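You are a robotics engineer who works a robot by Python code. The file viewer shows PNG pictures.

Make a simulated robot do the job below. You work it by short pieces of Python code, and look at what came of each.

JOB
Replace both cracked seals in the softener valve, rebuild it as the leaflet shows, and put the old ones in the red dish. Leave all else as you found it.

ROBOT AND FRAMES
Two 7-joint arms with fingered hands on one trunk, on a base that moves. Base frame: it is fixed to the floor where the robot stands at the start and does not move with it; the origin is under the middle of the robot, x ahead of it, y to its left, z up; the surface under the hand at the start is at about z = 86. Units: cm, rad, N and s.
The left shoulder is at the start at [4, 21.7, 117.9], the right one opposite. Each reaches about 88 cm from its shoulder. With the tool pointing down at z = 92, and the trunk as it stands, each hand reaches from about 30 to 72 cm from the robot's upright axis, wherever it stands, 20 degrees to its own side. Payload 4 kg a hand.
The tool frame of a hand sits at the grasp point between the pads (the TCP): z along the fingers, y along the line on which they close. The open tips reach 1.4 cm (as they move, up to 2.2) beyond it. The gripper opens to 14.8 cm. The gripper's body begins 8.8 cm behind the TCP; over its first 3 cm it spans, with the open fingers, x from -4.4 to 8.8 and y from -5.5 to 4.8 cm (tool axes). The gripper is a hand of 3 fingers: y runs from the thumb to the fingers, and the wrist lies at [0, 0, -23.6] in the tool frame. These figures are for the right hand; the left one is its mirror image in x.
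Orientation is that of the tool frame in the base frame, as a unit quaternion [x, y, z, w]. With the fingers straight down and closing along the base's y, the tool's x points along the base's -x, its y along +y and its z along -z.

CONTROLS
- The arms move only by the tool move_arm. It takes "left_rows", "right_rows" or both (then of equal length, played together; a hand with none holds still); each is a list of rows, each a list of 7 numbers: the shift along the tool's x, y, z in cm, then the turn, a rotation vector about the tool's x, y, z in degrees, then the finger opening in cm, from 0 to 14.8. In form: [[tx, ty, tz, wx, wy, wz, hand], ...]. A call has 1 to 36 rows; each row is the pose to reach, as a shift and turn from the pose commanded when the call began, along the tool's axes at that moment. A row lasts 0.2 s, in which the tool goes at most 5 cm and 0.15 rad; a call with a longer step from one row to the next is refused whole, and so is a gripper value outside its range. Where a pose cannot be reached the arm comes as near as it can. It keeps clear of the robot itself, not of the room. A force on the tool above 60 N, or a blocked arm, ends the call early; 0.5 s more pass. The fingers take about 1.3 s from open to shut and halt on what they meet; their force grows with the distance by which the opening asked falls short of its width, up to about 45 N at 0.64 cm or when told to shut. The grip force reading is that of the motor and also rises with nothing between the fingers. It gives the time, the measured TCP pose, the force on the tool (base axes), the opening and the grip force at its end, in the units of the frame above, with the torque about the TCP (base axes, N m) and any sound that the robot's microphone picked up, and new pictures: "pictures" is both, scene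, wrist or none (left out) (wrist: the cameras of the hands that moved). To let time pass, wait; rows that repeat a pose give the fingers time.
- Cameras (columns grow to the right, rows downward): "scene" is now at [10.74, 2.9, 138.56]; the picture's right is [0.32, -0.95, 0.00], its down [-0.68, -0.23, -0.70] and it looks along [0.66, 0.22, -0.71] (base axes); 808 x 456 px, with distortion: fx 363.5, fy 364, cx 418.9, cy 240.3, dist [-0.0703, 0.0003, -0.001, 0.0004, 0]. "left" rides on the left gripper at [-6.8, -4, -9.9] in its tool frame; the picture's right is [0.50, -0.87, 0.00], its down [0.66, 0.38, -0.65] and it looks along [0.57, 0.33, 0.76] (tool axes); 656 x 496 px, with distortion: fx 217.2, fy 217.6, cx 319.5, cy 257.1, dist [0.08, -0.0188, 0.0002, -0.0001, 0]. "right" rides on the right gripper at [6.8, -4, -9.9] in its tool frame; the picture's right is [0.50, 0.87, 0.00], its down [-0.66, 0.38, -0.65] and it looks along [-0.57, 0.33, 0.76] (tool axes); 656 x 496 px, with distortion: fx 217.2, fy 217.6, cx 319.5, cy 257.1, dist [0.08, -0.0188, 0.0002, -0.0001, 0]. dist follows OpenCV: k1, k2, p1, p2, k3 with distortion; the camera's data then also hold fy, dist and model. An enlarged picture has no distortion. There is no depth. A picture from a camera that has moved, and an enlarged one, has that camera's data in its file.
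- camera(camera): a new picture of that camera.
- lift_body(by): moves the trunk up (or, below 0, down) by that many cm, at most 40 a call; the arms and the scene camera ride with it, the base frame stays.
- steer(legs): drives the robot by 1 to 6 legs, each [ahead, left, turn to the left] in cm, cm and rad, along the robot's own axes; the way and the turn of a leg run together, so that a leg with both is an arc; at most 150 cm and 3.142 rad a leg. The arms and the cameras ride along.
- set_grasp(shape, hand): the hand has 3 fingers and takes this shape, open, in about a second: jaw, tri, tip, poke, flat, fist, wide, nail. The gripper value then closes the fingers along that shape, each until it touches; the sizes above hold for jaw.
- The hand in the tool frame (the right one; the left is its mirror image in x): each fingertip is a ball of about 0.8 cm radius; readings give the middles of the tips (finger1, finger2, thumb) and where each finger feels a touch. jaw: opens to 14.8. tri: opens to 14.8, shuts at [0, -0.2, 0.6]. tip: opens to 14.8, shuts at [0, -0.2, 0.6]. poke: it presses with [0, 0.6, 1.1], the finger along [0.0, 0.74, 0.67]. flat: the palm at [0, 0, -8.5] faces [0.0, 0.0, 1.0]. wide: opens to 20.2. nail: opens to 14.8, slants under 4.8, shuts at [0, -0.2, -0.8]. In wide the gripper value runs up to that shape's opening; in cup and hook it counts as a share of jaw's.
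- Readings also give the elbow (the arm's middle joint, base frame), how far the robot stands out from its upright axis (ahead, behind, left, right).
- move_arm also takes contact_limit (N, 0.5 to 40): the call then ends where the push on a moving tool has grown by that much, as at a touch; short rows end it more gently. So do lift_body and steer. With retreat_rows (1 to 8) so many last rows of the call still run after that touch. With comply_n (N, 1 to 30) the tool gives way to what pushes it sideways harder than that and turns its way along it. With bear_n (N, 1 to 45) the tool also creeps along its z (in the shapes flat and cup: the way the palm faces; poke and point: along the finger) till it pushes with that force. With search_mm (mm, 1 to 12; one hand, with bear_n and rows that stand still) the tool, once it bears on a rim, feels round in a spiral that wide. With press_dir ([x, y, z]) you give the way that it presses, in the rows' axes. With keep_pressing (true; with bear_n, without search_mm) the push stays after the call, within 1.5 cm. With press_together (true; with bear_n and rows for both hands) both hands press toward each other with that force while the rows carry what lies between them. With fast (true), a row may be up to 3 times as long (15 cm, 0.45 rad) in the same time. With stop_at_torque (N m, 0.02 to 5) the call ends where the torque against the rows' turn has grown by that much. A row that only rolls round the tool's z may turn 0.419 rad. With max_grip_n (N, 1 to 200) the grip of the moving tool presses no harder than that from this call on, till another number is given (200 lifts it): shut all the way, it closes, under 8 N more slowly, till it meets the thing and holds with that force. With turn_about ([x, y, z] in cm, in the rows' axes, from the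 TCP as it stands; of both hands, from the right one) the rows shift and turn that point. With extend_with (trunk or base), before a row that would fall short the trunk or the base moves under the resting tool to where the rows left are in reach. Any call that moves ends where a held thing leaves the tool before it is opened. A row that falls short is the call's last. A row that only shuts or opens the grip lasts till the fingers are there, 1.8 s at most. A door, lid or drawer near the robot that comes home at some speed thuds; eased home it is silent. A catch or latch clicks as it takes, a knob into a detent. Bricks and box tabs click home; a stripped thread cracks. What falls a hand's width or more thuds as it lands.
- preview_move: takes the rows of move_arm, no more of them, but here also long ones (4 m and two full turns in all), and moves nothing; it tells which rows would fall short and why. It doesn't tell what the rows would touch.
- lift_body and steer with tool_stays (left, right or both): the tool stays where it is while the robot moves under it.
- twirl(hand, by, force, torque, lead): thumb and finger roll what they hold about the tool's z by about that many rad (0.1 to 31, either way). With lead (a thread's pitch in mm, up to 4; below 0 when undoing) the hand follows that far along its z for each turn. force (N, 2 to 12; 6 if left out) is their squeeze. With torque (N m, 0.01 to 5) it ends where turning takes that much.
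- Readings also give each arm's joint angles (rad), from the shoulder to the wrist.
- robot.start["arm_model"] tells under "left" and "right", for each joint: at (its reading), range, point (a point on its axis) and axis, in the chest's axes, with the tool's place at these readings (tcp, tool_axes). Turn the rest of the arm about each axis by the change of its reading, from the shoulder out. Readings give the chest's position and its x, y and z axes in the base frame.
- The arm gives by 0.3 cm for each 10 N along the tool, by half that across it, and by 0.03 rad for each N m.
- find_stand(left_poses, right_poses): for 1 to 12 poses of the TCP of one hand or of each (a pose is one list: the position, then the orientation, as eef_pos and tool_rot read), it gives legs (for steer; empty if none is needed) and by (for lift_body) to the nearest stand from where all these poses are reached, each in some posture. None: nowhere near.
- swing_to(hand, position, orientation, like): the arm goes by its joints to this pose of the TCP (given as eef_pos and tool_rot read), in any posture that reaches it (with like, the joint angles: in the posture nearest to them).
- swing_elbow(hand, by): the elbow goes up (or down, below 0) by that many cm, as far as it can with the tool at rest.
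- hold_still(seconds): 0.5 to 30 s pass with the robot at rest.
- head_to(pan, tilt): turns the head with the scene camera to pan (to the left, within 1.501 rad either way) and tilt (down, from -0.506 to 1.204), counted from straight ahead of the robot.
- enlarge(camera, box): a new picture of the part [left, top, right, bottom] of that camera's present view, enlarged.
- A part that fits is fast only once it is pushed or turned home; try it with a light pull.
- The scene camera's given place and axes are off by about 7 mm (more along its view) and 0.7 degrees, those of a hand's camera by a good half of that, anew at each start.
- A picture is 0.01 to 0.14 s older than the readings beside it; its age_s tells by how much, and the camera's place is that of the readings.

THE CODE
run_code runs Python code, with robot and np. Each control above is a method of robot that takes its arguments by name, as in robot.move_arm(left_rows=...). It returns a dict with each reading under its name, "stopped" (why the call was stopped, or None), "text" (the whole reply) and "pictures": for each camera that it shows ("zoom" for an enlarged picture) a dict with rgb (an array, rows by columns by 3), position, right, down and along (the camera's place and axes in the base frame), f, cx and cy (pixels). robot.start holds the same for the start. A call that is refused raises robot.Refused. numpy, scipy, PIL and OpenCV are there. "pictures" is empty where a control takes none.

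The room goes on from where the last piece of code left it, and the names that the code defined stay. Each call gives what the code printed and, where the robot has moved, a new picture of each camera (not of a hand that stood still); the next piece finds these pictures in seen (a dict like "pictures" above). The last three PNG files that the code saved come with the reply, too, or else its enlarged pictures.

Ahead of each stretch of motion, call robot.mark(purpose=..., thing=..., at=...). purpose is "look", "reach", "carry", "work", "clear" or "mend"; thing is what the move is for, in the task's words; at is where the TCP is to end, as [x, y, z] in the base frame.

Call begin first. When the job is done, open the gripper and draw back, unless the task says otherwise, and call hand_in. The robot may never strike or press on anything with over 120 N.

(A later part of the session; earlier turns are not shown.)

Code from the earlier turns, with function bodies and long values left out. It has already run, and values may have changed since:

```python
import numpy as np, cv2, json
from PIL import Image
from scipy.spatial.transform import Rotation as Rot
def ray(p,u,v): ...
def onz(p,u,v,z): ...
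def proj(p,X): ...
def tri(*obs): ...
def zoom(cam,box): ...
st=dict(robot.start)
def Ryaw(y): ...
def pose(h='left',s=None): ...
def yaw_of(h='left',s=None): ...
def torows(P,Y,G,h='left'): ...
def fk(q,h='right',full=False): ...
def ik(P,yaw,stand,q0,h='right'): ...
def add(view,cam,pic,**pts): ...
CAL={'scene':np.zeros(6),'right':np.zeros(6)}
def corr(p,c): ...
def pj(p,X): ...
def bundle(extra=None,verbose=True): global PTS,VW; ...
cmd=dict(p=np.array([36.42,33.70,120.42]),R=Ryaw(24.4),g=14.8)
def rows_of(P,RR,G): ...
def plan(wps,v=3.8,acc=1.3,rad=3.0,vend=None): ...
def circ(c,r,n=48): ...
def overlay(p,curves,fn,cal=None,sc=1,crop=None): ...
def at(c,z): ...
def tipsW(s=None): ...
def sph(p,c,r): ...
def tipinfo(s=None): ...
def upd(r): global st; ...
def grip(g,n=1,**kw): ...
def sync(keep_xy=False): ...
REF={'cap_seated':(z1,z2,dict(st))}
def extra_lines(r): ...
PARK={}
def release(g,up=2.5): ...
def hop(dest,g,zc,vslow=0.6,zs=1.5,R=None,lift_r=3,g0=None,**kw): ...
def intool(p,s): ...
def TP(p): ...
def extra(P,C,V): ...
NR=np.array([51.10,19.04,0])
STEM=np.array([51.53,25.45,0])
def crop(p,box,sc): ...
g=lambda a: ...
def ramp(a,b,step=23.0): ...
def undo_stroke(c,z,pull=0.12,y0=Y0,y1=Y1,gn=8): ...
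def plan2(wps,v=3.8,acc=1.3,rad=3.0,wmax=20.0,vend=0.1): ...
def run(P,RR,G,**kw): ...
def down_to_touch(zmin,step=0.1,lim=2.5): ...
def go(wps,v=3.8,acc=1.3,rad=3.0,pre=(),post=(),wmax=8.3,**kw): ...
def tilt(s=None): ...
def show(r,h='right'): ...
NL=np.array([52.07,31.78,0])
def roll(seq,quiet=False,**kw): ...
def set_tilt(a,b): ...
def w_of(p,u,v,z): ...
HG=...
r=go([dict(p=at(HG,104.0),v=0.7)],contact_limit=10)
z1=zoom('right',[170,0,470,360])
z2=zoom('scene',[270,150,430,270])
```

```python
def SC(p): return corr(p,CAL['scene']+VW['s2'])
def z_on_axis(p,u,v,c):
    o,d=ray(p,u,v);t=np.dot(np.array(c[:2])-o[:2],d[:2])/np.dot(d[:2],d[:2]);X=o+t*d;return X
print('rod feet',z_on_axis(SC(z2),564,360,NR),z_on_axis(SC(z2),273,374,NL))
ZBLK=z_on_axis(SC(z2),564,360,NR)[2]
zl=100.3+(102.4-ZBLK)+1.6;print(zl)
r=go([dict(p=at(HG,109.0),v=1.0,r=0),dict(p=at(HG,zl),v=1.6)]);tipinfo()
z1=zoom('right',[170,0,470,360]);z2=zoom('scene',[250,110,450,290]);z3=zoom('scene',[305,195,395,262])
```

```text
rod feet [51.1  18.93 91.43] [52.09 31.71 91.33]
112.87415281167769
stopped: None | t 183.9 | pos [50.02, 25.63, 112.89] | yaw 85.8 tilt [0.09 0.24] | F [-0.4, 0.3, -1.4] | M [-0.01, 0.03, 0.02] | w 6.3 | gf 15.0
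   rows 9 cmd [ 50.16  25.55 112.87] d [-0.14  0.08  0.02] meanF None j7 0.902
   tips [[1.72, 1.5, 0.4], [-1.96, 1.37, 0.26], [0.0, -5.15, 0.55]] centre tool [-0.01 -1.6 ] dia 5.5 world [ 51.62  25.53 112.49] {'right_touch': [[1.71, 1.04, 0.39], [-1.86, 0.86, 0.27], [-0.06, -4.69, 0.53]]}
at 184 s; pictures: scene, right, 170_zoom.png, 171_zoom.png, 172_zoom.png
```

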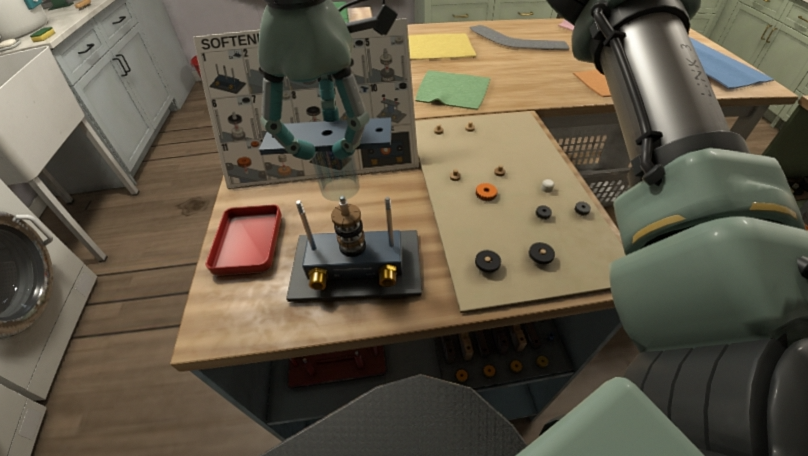

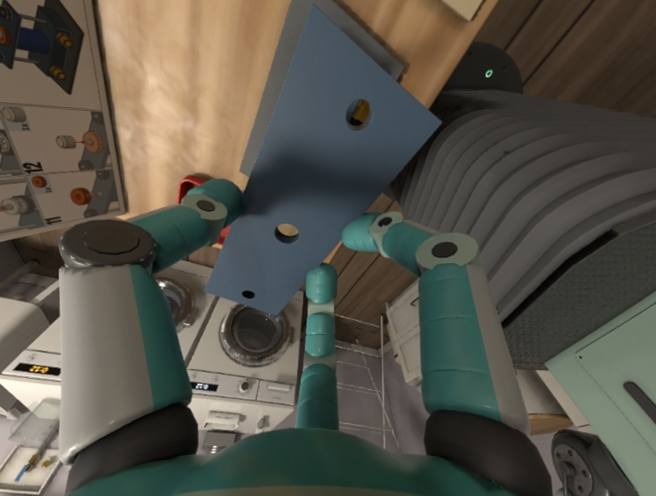

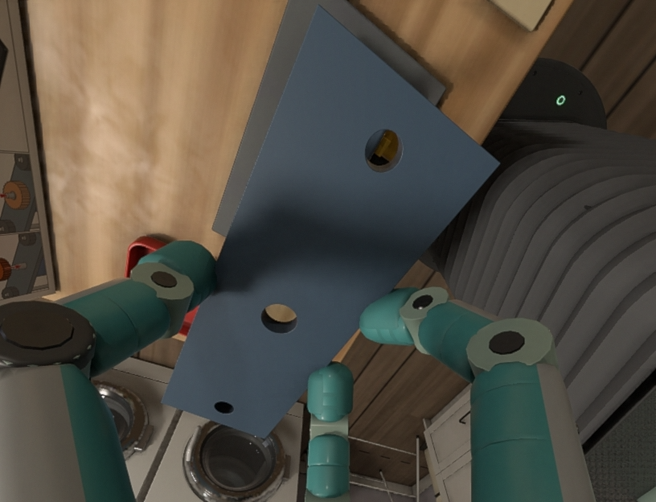

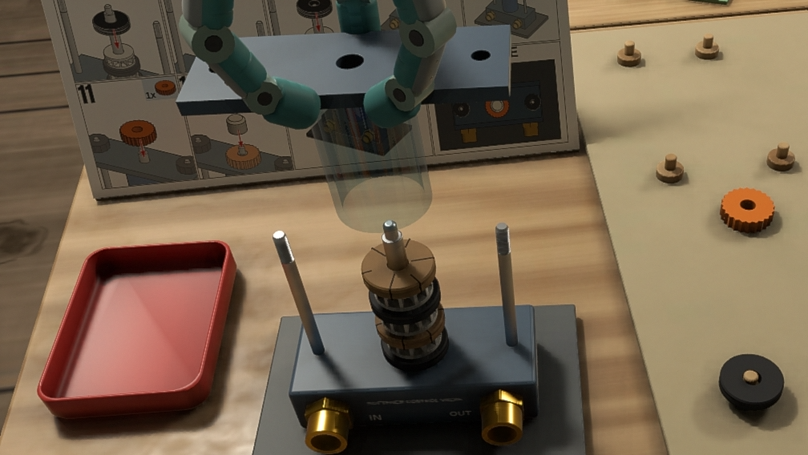

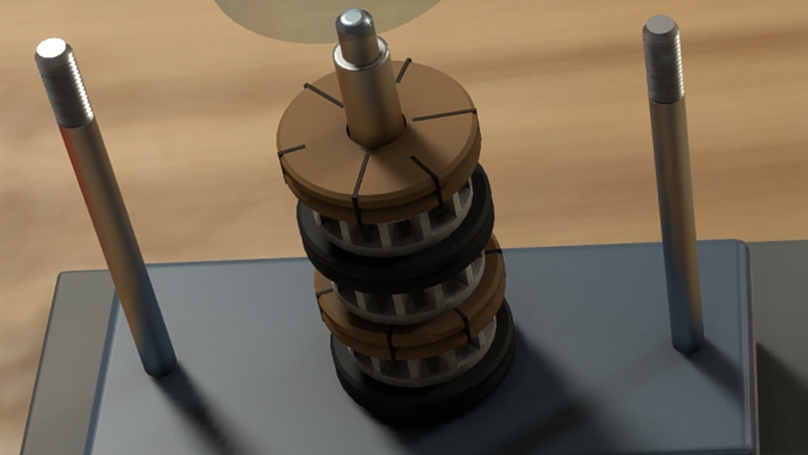

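```python
ZS_stack=z3;REF['housing_up']=(z1,z2,dict(st),cmd['p'].copy())
print('leaflet foot',onz(SC(z2),330,176,86.2),onz(SC(z2),560,153,86.2),onz(SC(z2),100,198,86.2))
HP=np.array([63.9,24.6,0])
r=go([dict(p=at(HP,112.9),r=6),dict(p=at(HP,96.2))],v=2.8,acc=0.8)
r=down_to_touch(94.3,step=0.12,lim=3);tipinfo()
z1=zoom('right',[170,0,470,360]);z2=zoom('scene',[250,110,450,290])
```

```text
leaflet foot [76.85 33.2  86.2 ] [77.36 12.61 86.2 ] [76.51 52.77 86.2 ]
stopped: None | t 187.3 | pos [63.9, 24.55, 96.08] | yaw 85.8 tilt [0.09 0.24] | F [-0.7, -0.4, -1.9] | M [0.01, 0.01, -0.03] | w 6.39 | gf 15.2
   rows 14 cmd [63.9 24.6 96.2] d [ 0.   -0.05 -0.12] meanF None j7 0.653
stopped: stopped in row 12 (right hand): the forc | t 190.2 | pos [63.87, 24.65, 95.13] | yaw 85.8 tilt [0.09 0.24] | F [-0.5, -0.3, 0.3] | M [-0.01, -0.01, 0.01] | w 6.4 | gf 15.3
   rows 16 cmd [63.9 24.6 94.3] d [-0.03  0.05  0.83] meanF None j7 0.663
   >> ["stopped in row 12 (right hand): the force on the tool changed by as much as was asked; the commanded pose now lies on the row's line, as far along as the tool got"]
   tips [[1.68, 1.41, 0.29], [-1.96, 1.32, 0.26], [0.04, -5.2, 0.6]] centre tool [-0.07 -1.67] dia 5.47 world [65.54 24.59 94.75] {'right_touch': [[1.73, 0.94, 0.42], [-2.04, 0.79, 0.28], [-0.09, -4.8, 0.47]]}
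at 190 s; pictures: scene, right, 176_zoom.png, 177_zoom.png
```

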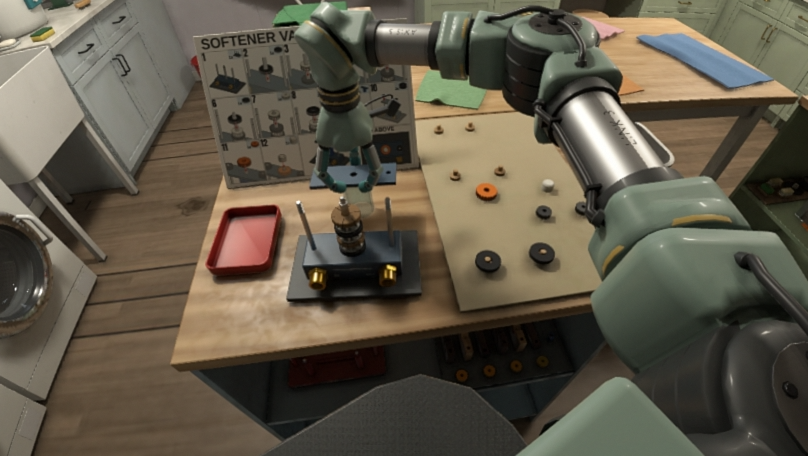

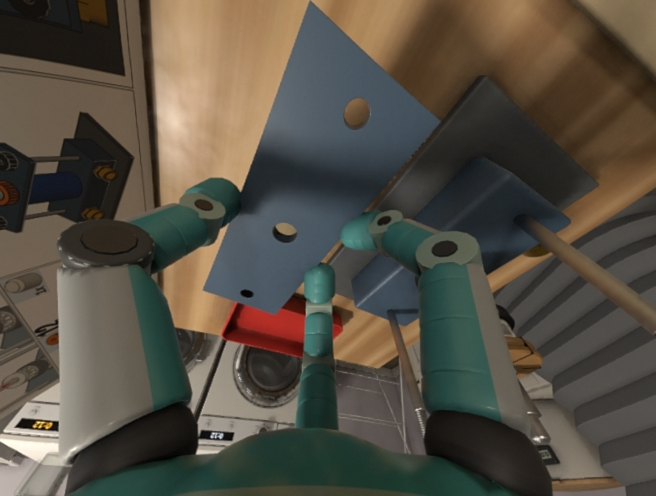

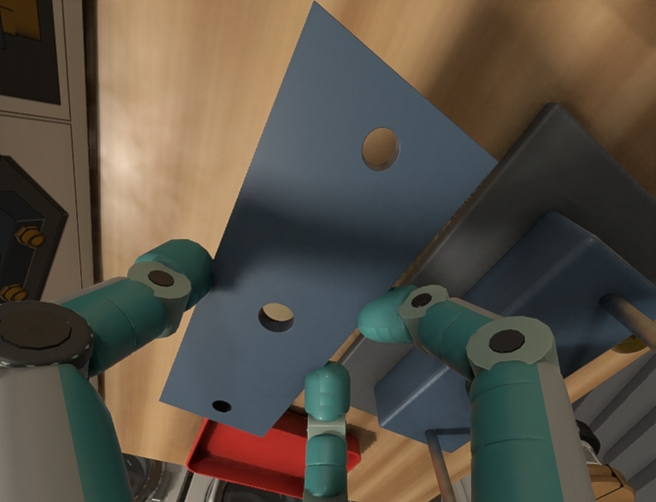

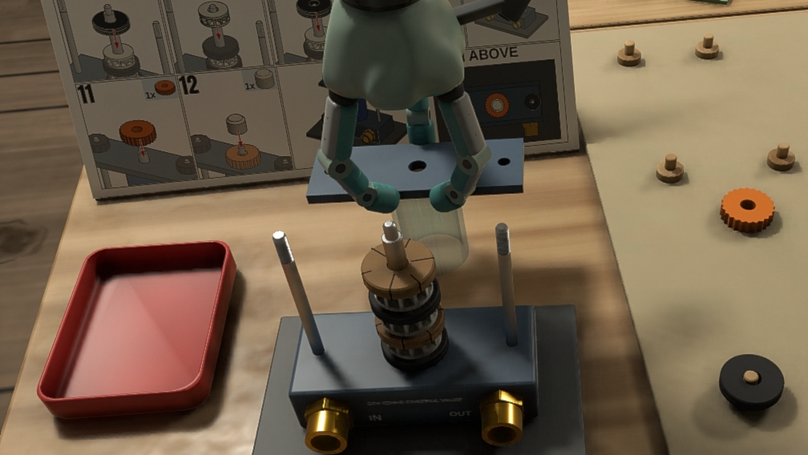

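```python
PARK['housing']=cmd['p'].copy()
robot.mark(purpose="clear",thing="housing",at=list(at(HP,104)))
cmd['g']=6.4
r=run([cmd['p']]*3,None,[7.0,8.4,10.0]);tipinfo()
z1=zoom('right',[170,0,470,360]);REF['housing_parked']=(z1,None,dict(st),cmd['p'].copy())
q=SC(ZS_stack)
print('stem top',z_on_axis(q,354,17,STEM),'shoulder',z_on_axis(q,362,51,STEM),'S4 top centre',z_on_axis(q,377,130,STEM))
# shift so that the stem's top falls on its axis
off=z_on_axis(q,354,17,STEM)-at(STEM,102.38);print(off)
def stackcurves(ts,tp,rs=2.2,rp=1.8):
    z=91.4;cur=[]
    for i in range(4):
        cur+=[circ(at(STEM,z)+off,rs),circ(at(STEM,z+ts)+off,rs)];z+=ts
        if i<3: cur+=[circ(at(STEM,z+0.01)+off,rp)];z+=tp
    return cur
ZG=dict(ZS_stack);ZG['rgb']=g(ZS_stack['rgb'])
overlay(ZG,stackcurves(0.9,1.35),'a.png',CAL['scene']+VW['s2'],3,crop=(250,0,560,440))
Image.fromarray(z1['rgb']).save('b.png')
```

```text
stopped: None | t 192.0 | pos [63.86, 24.65, 95.1] | yaw 85.8 tilt [0.09 0.24] | F [-0.1, -0.7, 0.5] | M [-0.02, -0.02, -0.01] | w 10.06 | gf 0.1
   rows 3 cmd [63.9  24.6  95.13] d [-0.04  0.05 -0.03] meanF [-0.08, -0.19, -0.17] j7 0.663
   tips [[5.03, 2.94, 0.63], [-5.03, 2.84, 0.57], [0.03, -5.86, 0.57]] centre tool [ 0.03 -0.04] dia 10.04 world [63.9  24.62 94.51] {}
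stem top [ 51.55  25.33 102.43] shoulder [ 51.55  25.32 101.45] S4 top centre [51.54 25.36 99.09]
[ 0.02 -0.12  0.05]
at 192 s; pictures: scene, right, a.png, b.png
```

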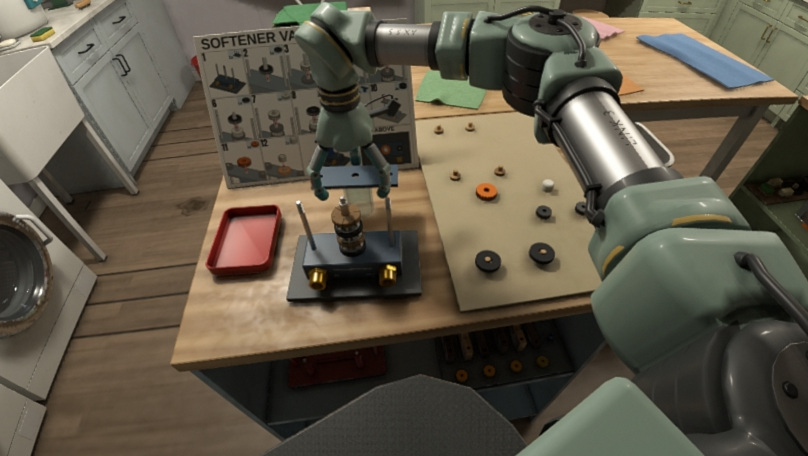

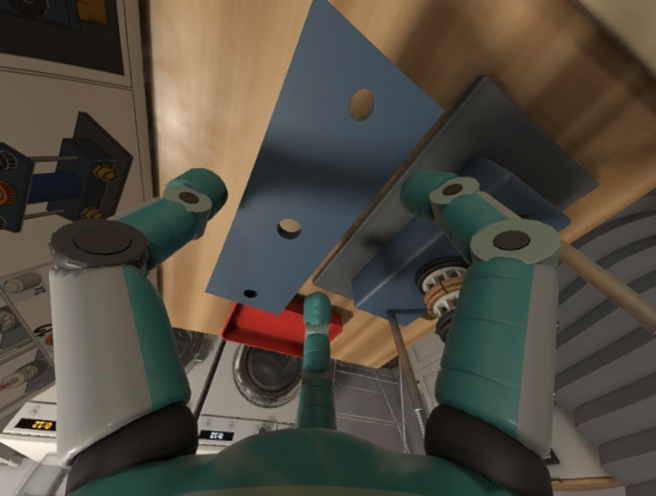

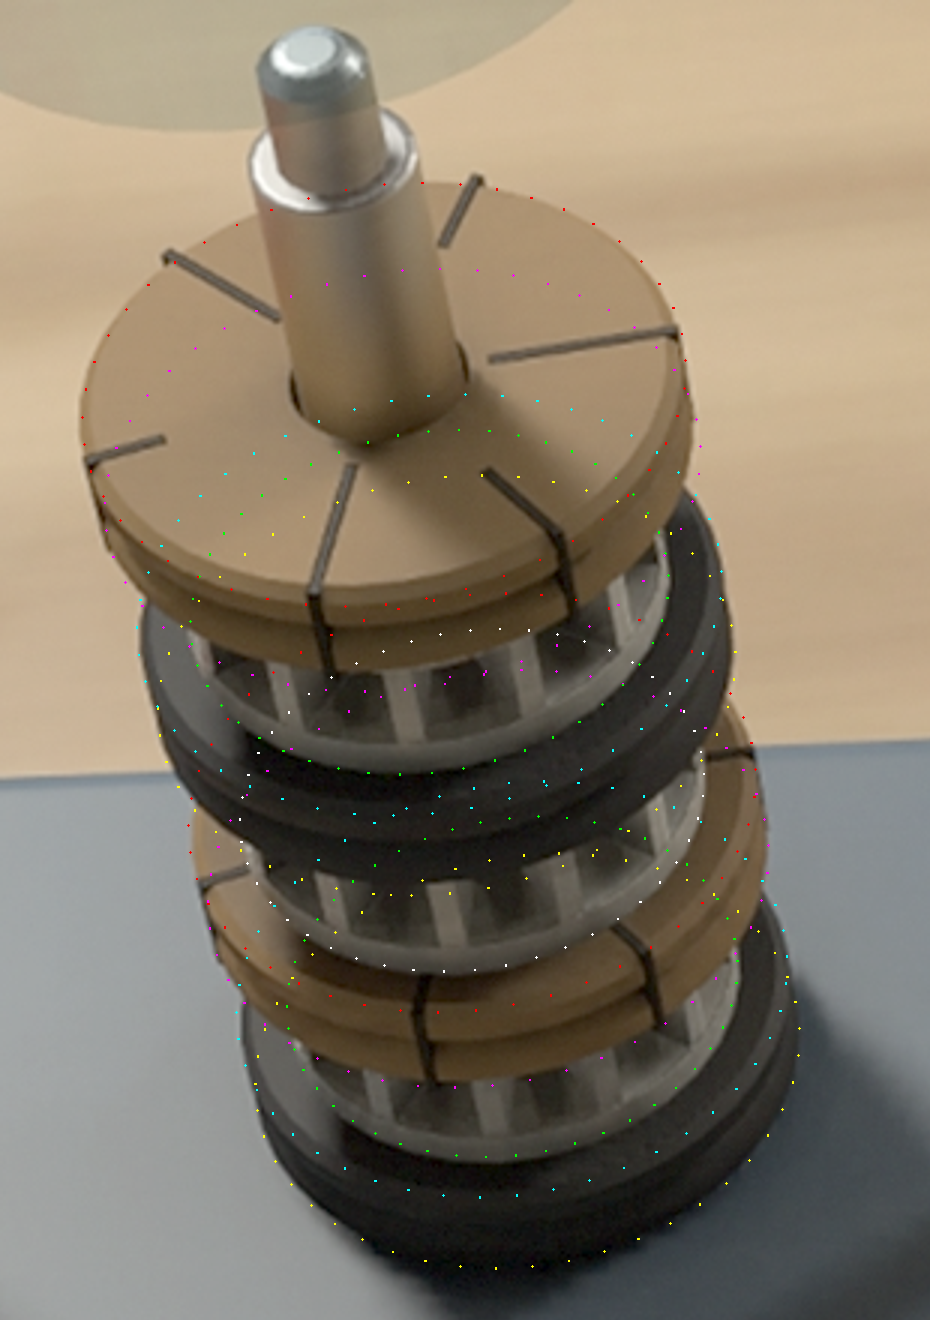

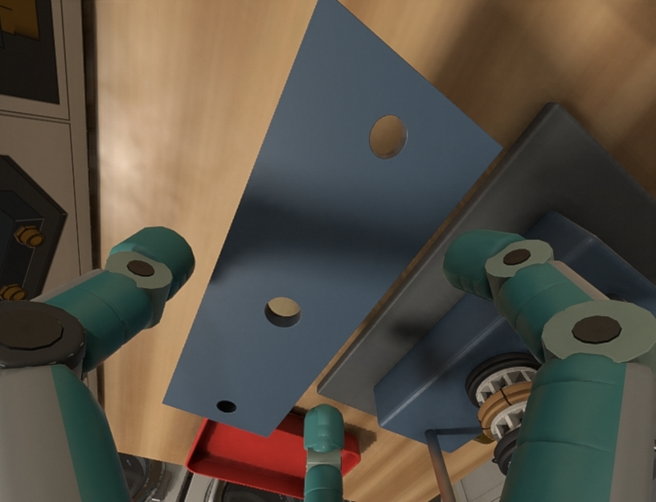

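```python
zd=zoom('scene',[195,195,295,285])
s_=REF['gear_open'][2];pp,RR_=pose('right',s_);T2=np.array(s_['right_fingertips'][1]);u=np.array([T2[0],T2[1],0]);u/=np.linalg.norm(u);n=np.array([-u[1],u[0],0])
q=SC(REF['gear_open'][1])
for nm,uv in dict(distal=(207,299),middle=(140,211)).items():
    o,d=ray(q,*uv);o=RR_.inv().apply(o-pp);d=RR_.inv().apply(d);sg=np.sign(o@n);t=(sg*0.85-o@n)/(d@n);X=o+t*d;print(nm,'r',X@u,'z',X[2],'tip r',T2@u)
r_=robot.enlarge(camera='right',box=[205,280,365,370])['pictures']['zoom'];zd2=r_
```

```text
distal r 5.065816592630236 z -1.3700813246569652 tip r 3.558777880115588
middle r 5.883780709454463 z -4.60917664842804 tip r 3.558777880115588
at 192 s; pictures: 182_zoom.png, 183_zoom.png
```

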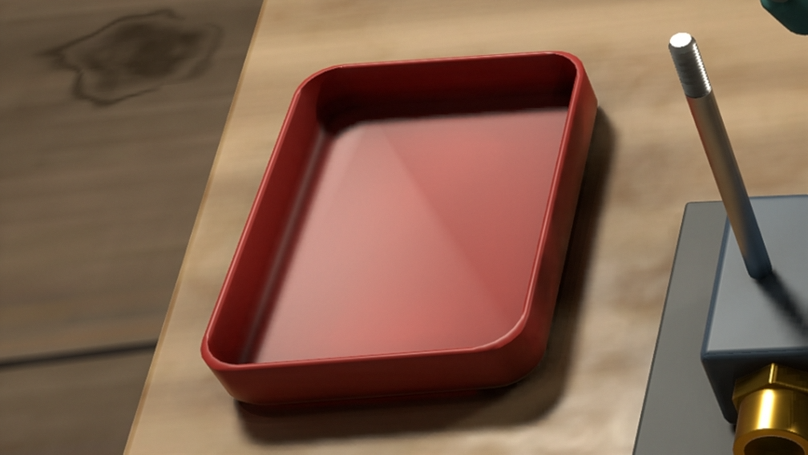

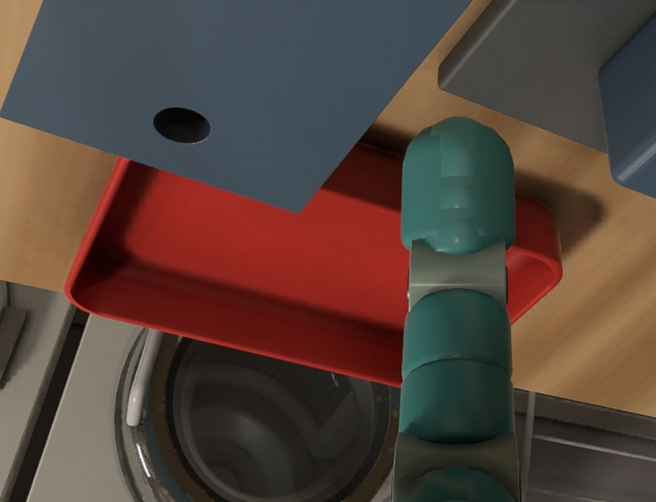

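```python
pp,RR_=pose('right')
def toW(q):
    q=dict(q);q['position']=pp+RR_.apply(q['position'])
    for k in ('right','down','along'): q[k]=RR_.apply(q[k])
    return q
qh=toW(TP(zd2));qs_=SC(zd)
for zr in (88.0,88.3,88.6):
    print(zr,'left rim scene',onz(qs_,250,218,zr),onz(qs_,210,330,zr),onz(qs_,290,110,zr),' hand',onz(qh,150,326,zr),onz(qh,380,380,zr),'far rim scene',onz(qs_,450,57,zr),'hand',onz(qh,90,225,zr))
zr=88.4
print('right rim',onz(qs_,577,100,zr),onz(qs_,533,290,zr),'near',onz(qs_,260,365,zr),onz(qs_,470,350,zr),'foot near',onz(qs_,350,400,86.2))
```

```text
88.0 left rim scene [60.06 51.41 88.  ] [54.82 51.55 88.  ] [65.67 51.21 88.  ]  hand [63.77 52.22 88.  ] [54.2  52.56 88.  ] far rim scene [67.91 45.54 88.  ] hand [67.09 46.32 88.  ]
88.3 left rim scene [59.76 51.22 88.3 ] [54.56 51.35 88.3 ] [65.34 51.02 88.3 ]  hand [63.83 51.61 88.3 ] [54.43 51.94 88.3 ] far rim scene [67.57 45.38 88.3 ] hand [67.1  45.81 88.3 ]
88.6 left rim scene [59.47 51.03 88.6 ] [54.3  51.16 88.6 ] [65.02 50.83 88.6 ]  hand [63.89 51.   88.6 ] [54.65 51.32 88.6 ] far rim scene [67.23 45.23 88.6 ] hand [67.1  45.31 88.6 ]
right rim [64.31 40.05 88.4 ] [54.81 40.44 88.4 ] near [52.67 49.21 88.4 ] [52.37 42.22 88.4 ] foot near [52.49 47.05 86.2 ]
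at 192 s; pictures: none, as the robot has not moved
```

```python
def preview(p,yaw,tiltv=None):
    Ri=cmd['R'].inv();Rt=Ryaw(yaw) if tiltv is None else Rot.from_rotvec(tiltv,degrees=True)*Ryaw(yaw)
    t=robot.preview_move(right_rows=[[*map(float,Ri.apply(np.array(p)-cmd['p'])),*map(float,(Ri*Rt).as_rotvec(degrees=True)),5.0]])['text'];print(p,t[:260])
for p in [(55.7,45.7,88.2),(60.5,45.5,88.2),(60.5,45.5,100),(60.0,45.0,88.2)]: preview(p,86)
STEM=np.array([51.55,25.42,0]);YAW=86.
robot.mark(purpose="reach",thing="top cracked seal",at=list(at(STEM,99.2)))
r=go([dict(p=at(HP,107),r=4),dict(p=at(STEM,107),g=6.0,yaw=YAW,r=3.5),dict(p=at(STEM,101),g=5.6,r=0),dict(p=at(STEM,99.2),v=0.6)])
z1=zoom('right',[235,160,405,320]);z2=zoom('scene',[300,175,400,250])
```

```text
(55.7, 45.7, 88.2) every row is in reach
right fingertips at the last pose, as now bent (base frame): [[52.5, 40.9, 87.6], [53.3, 50.9, 87.6], [61.6, 45.3, 87.6]]
(60.5, 45.5, 88.2) every row is in reach
right fingertips at the last pose, as now bent (base frame): [[57.3, 40.7, 87.6], [58.1, 50.7, 87.6], [66.4, 45.1, 87.6]]
(60.5, 45.5, 100) every row is in reach
right fingertips at the last pose, as now bent (base frame): [[57.3, 40.7, 99.4], [58.1, 50.7, 99.4], [66.4, 45.1, 99.4]]
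(60.0, 45.0, 88.2) every row is in reach
right fingertips at the last pose, as now bent (base frame): [[56.8, 40.2, 87.6], [57.6, 50.2, 87.6], [65.9, 44.6, 87.6]]
stopped: None | t 195.2 | pos [51.66, 25.34, 99.15] | yaw 85.8 tilt [0.09 0.24] | F [0.5, 0.1, 0.4] | M [0.02, 0.01, 0.02] | w 5.49 | gf 0.1
   rows 14 cmd [51.55 25.42 99.2 ] d [ 0.11 -0.08 -0.05] meanF None j7 1.065
at 195 s; pictures: scene, right, 189_zoom.png, 190_zoom.png
```

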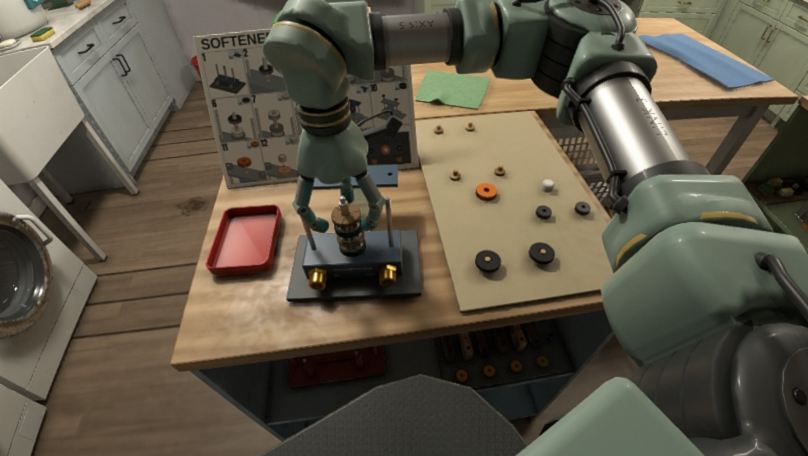

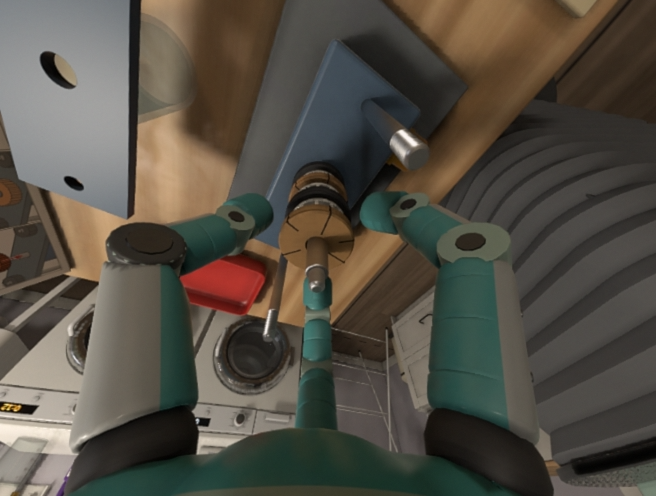

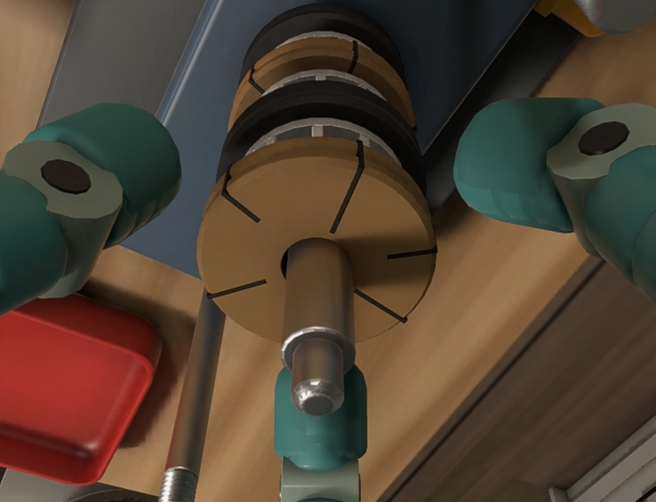

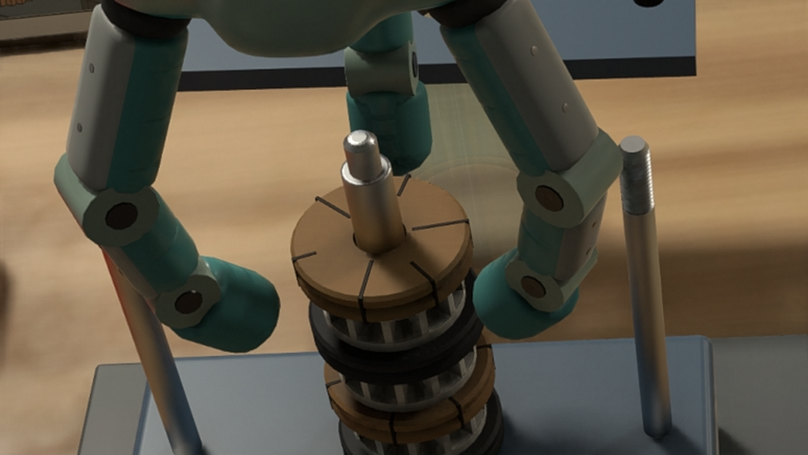

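```python
print('stem',w_of(z1,316,404,102.38))
r=grip(0,n=2,max_grip_n=8);tipinfo()
z1=zoom('right',[235,160,405,320]);REF['S4_seated']=(z1,None,dict(st),cmd['p'].copy())
if 3.5<r['right_grip_width']<4.7 and r['right_grip_force']>3:
    robot.mark(purpose="carry",thing="top cracked seal",at=[55.8,45.7,88.2])
    r=go([dict(p=at(STEM,105.2),v=1.0)],contact_limit=10);tipinfo()
    z1=zoom('right',[235,160,405,320]);z2=zoom('scene',[295,160,395,235]);REF['S4_up']=(z1,z2,dict(st),cmd['p'].copy())
```

```text
stem (array([ 51.66,  25.27, 102.38]), array([ 0.06, -0.01, -3.23]))
stopped: None | t 196.8 | pos [51.67, 25.34, 99.14] | yaw 85.8 tilt [0.09 0.24] | F [0.7, -0.8, -0.1] | M [0.0, 0.01, -0.01] | w 3.76 | gf 8.3
   rows 2 cmd [51.55 25.42 99.2 ] d [ 0.12 -0.08 -0.06] meanF [0.14, 0.01, 0.14] j7 1.065
   tips [[2.4, 1.43, 0.64], [-2.33, 1.28, 0.59], [0.02, -2.6, 0.57]] centre tool [0.08 0.09] dia 3.77 world [51.58 25.27 98.54] {'right_touch': [[1.74, 1.2, 0.65], [-1.74, 1.24, 0.59], [0.01, -1.95, 0.58]]}
stopped: None | t 199.7 | pos [51.65, 25.42, 105.06] | yaw 85.8 tilt [0.09 0.24] | F [-0.4, -1.2, 0.6] | M [-0.01, 0.02, 0.01] | w 3.76 | gf 8.1
   rows 7 cmd [ 51.55  25.42 105.2 ] d [ 0.1   0.   -0.14] meanF None j7 0.988
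   tips [[2.4, 1.43, 0.64], [-2.42, 1.37, 0.61], [0.02, -2.6, 0.57]] centre tool [0.01 0.13] dia 3.85 world [ 51.52  25.43 104.45] {'right_touch': [[1.79, 1.22, 0.55], [-1.77, 1.2, 0.64], [-0.05, -2.05, 0.53]]}
at 200 s; pictures: scene, right, 193_zoom.png, 195_zoom.png, 196_zoom.png
```

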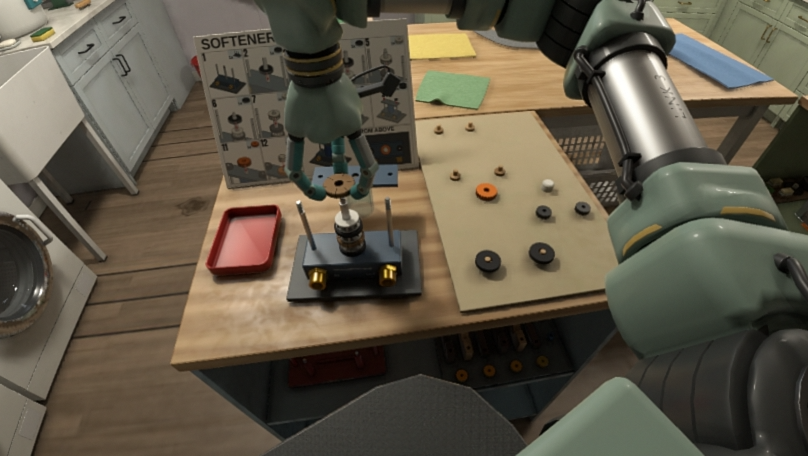

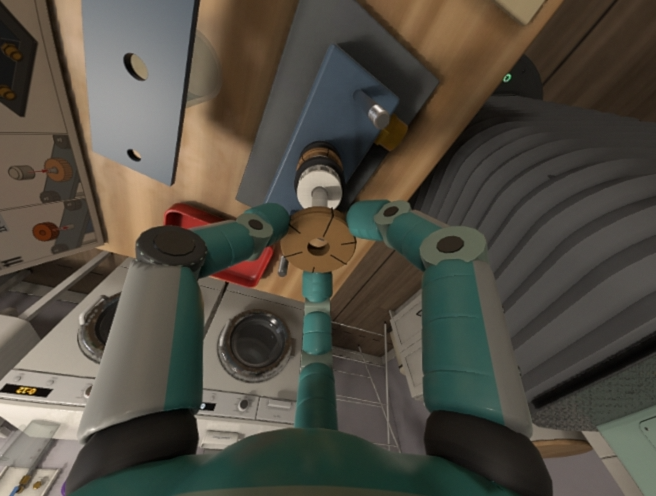

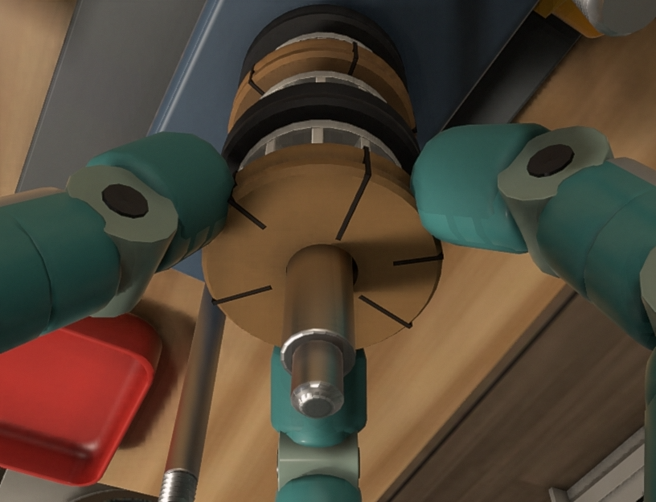

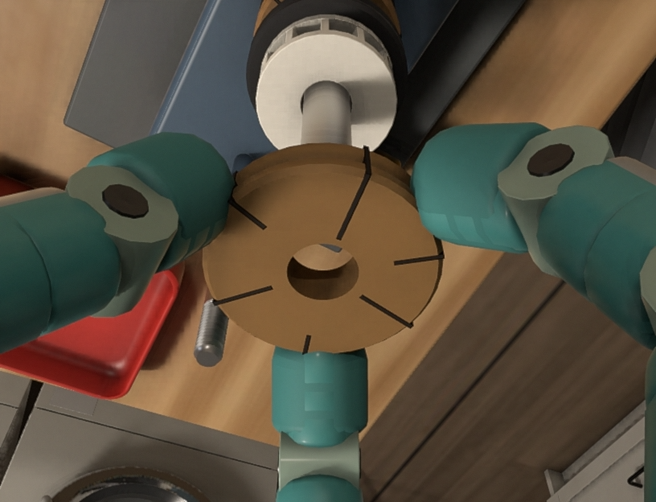

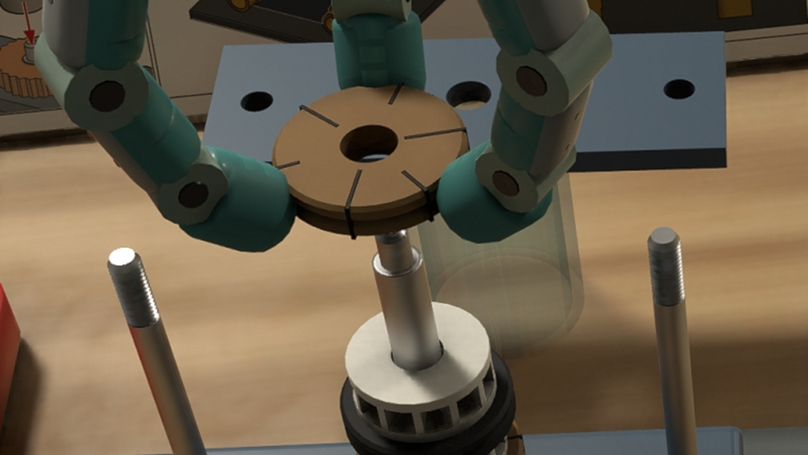

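```python
D1=np.array([56.0,45.65,0]);D2=np.array([60.7,45.5,0])
r=go([dict(p=at(STEM,106.5),r=1.3),dict(p=at(D1,106.5),r=8),dict(p=at(D1,89.6))])
r=go([dict(p=at(D1,88.15),v=0.25)],contact_limit=2)
if r['stopped']: sync(True)
z1=zoom('right',[170,100,470,360]);z2=zoom('scene',[195,195,315,285])
```

```text
stopped: None | t 202.7 | pos [56.01, 45.68, 89.53] | yaw 85.8 tilt [0.09 0.24] | F [0.7, 0.3, -0.1] | M [0.0, -0.05, 0.01] | w 3.61 | gf 8.1
   rows 13 cmd [56.   45.65 89.6 ] d [ 0.01  0.03 -0.07] meanF None j7 0.848
stopped: None | t 204.8 | pos [56.12, 45.82, 88.02] | yaw 85.8 tilt [0.09 0.24] | F [0.0, -0.3, -0.7] | M [0.01, 0.0, 0.0] | w 3.61 | gf 7.6
   rows 6 cmd [56.   45.65 88.15] d [ 0.12  0.17 -0.13] meanF None j7 0.845
at 205 s; pictures: scene, right, 200_zoom.png, 201_zoom.png
```

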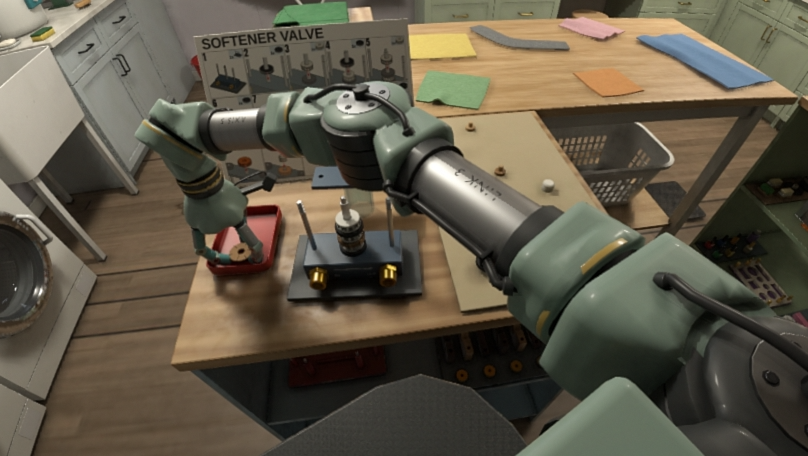

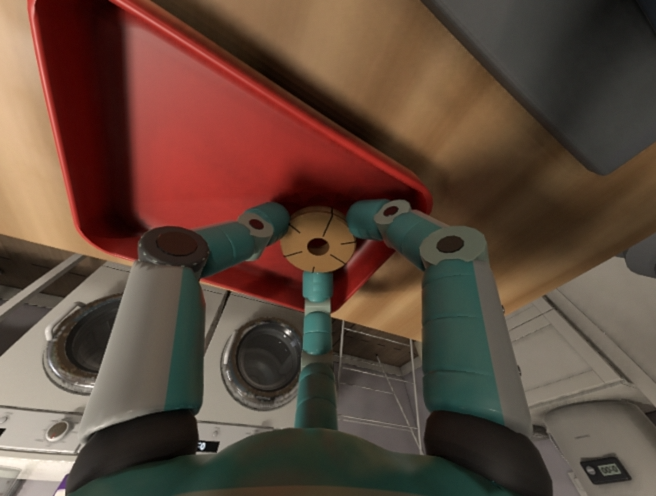

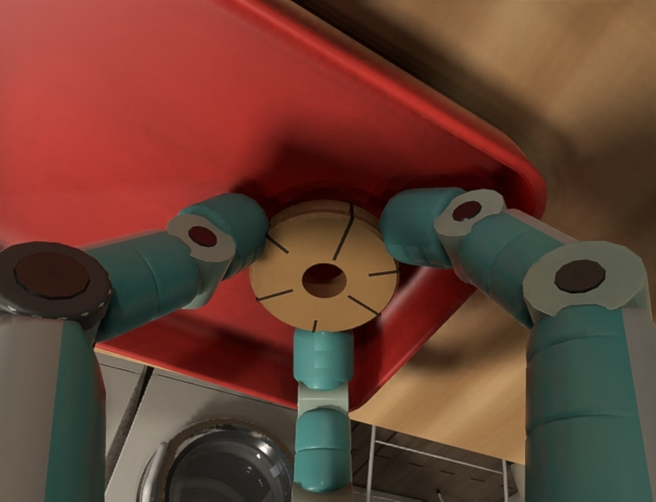

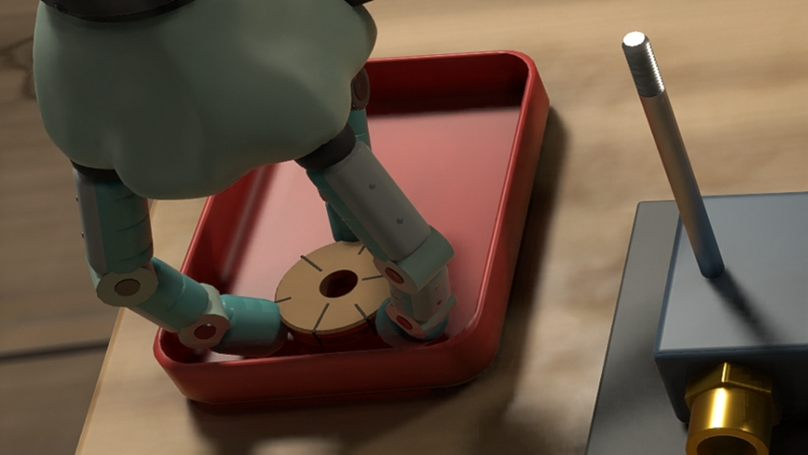

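```python
robot.mark(purpose="clear",thing="top cracked seal",at=list(at(D1,95)))
r=grip(4.7,n=2)
robot.mark(purpose="reach",thing="top spacer",at=list(at(STEM,98.5)))
r=go([dict(p=at(D1,91),r=0),dict(p=at(D1,107),r=8),dict(p=at(STEM,107),g=5.4,r=3.5),dict(p=at(STEM,100.5),r=0),dict(p=at(STEM,98.5),v=0.6)])
z1=zoom('right',[235,160,405,320]);z2=zoom('scene',[200,175,400,285])
```

```text
stopped: None | t 205.9 | pos [56.12, 45.83, 88.02] | yaw 85.8 tilt [0.09 0.24] | F [-0.9, 0.2, -0.1] | M [0.0, 0.02, 0.02] | w 4.61 | gf 0.1
   rows 2 cmd [56.   45.65 88.15] d [ 0.12  0.18 -0.13] meanF [0.05, -0.1, 0.09] j7 0.845
stopped: None | t 210.0 | pos [51.5, 25.47, 98.46] | yaw 85.8 tilt [0.09 0.24] | F [1.1, -0.5, 0.8] | M [0.03, 0.0, -0.02] | w 5.16 | gf 0.1
   rows 18 cmd [51.55 25.42 98.5 ] d [-0.05  0.05 -0.04] meanF None j7 1.082
at 210 s; pictures: scene, right, 205_zoom.png, 206_zoom.png
```

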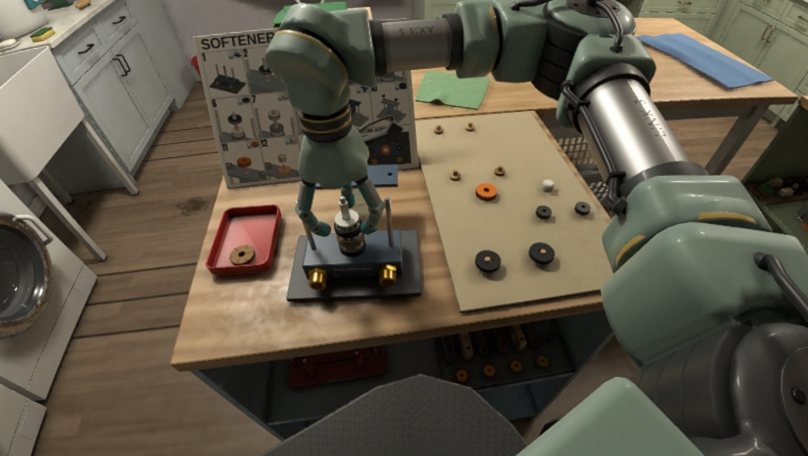

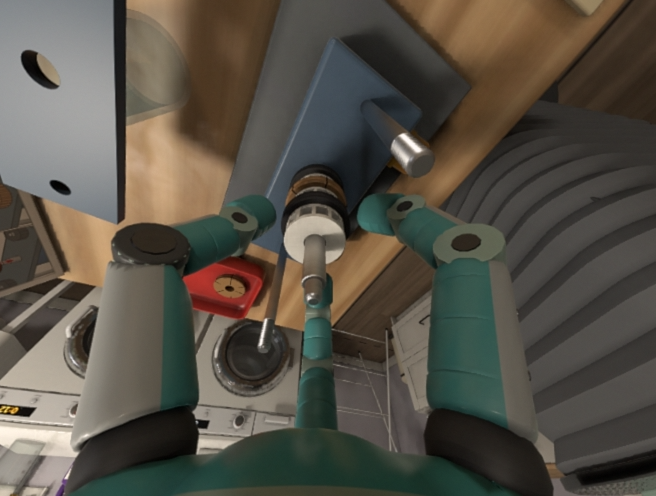

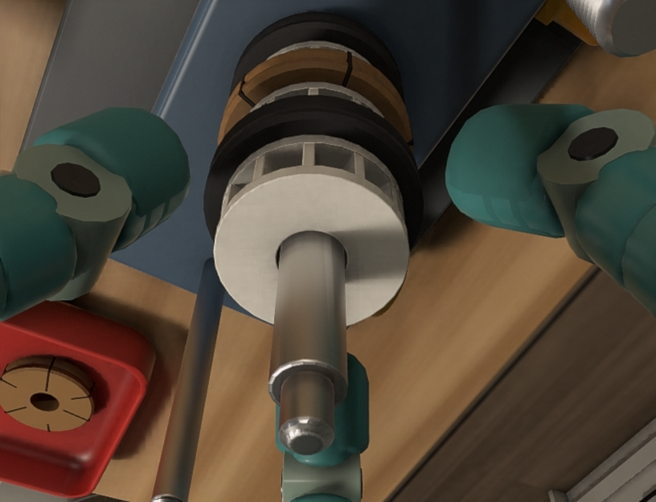

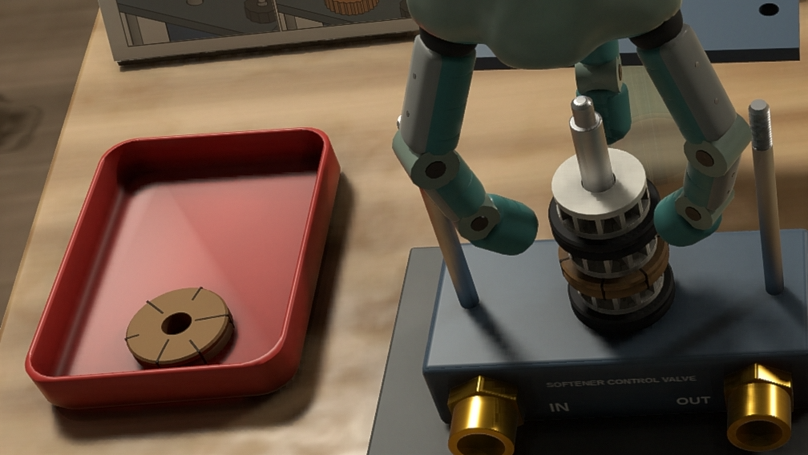

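```python
w,t=w_of(z1,306,443,102.38);print('stem',w,t)
p=cmd['p']+Ryaw(YAW).apply([t[0],t[1],0])*0.7
r=run([p,p,p],None,[5.0,0,0],max_grip_n=8);tipinfo()
z1=zoom('right',[235,160,405,320]);REF['sp3_seated']=(z1,None,dict(st),cmd['p'].copy())
if 2.7<r['right_grip_width']<3.6 and r['right_grip_force']>3:
    robot.mark(purpose="carry",thing="top spacer",at=[58.5,5,88.4])
    r=go([dict(p=at(cmd['p'],105.4),v=1.1)],contact_limit=10);tipinfo()
    z1=zoom('right',[235,160,405,320]);z2=zoom('scene',[295,160,405,260]);REF['sp3_up']=(z1,z2,dict(st),cmd['p'].copy())
```

```text
stem [ 51.61  25.48 102.38] [-0.04 -0.11 -3.92]
stopped: None | t 211.6 | pos [51.68, 25.49, 98.42] | yaw 85.8 tilt [0.09 0.24] | F [0.5, -1.2, 0.5] | M [0.0, 0.0, -0.03] | w 2.98 | gf 8.3
   rows 3 cmd [51.63 25.44 98.5 ] d [ 0.05  0.05 -0.08] meanF [0.33, 0.31, -0.31] j7 1.077
   tips [[2.1, 1.24, 0.58], [-1.99, 1.11, 0.65], [-0.03, -2.24, 0.57]] centre tool [0.09 0.08] dia 3.04 world [51.6  25.41 97.82] {'right_touch': [[1.53, 0.99, 0.62], [-1.56, 1.05, 0.57], [0.04, -1.63, 0.62]]}
stopped: None | t 214.9 | pos [51.65, 25.59, 105.5] | yaw 85.8 tilt [0.09 0.24] | F [0.0, -0.1, 1.3] | M [-0.01, -0.02, 0.01] | w 3.01 | gf 7.5
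   rows 8 cmd [ 51.63  25.44 105.4 ] d [0.02 0.15 0.1 ] meanF None j7 0.986
   tips [[2.01, 1.03, 0.58], [-1.97, 1.21, 0.57], [0.01, -2.24, 0.48]] centre tool [-0.03  0.03] dia 2.94 world [ 51.62  25.62 104.96] {'right_touch': [[1.48, 0.97, 0.68], [-1.55, 0.96, 0.55], [-0.02, -1.58, 0.56]]}
at 215 s; pictures: scene, right, 209_zoom.png, 211_zoom.png, 212_zoom.png
```

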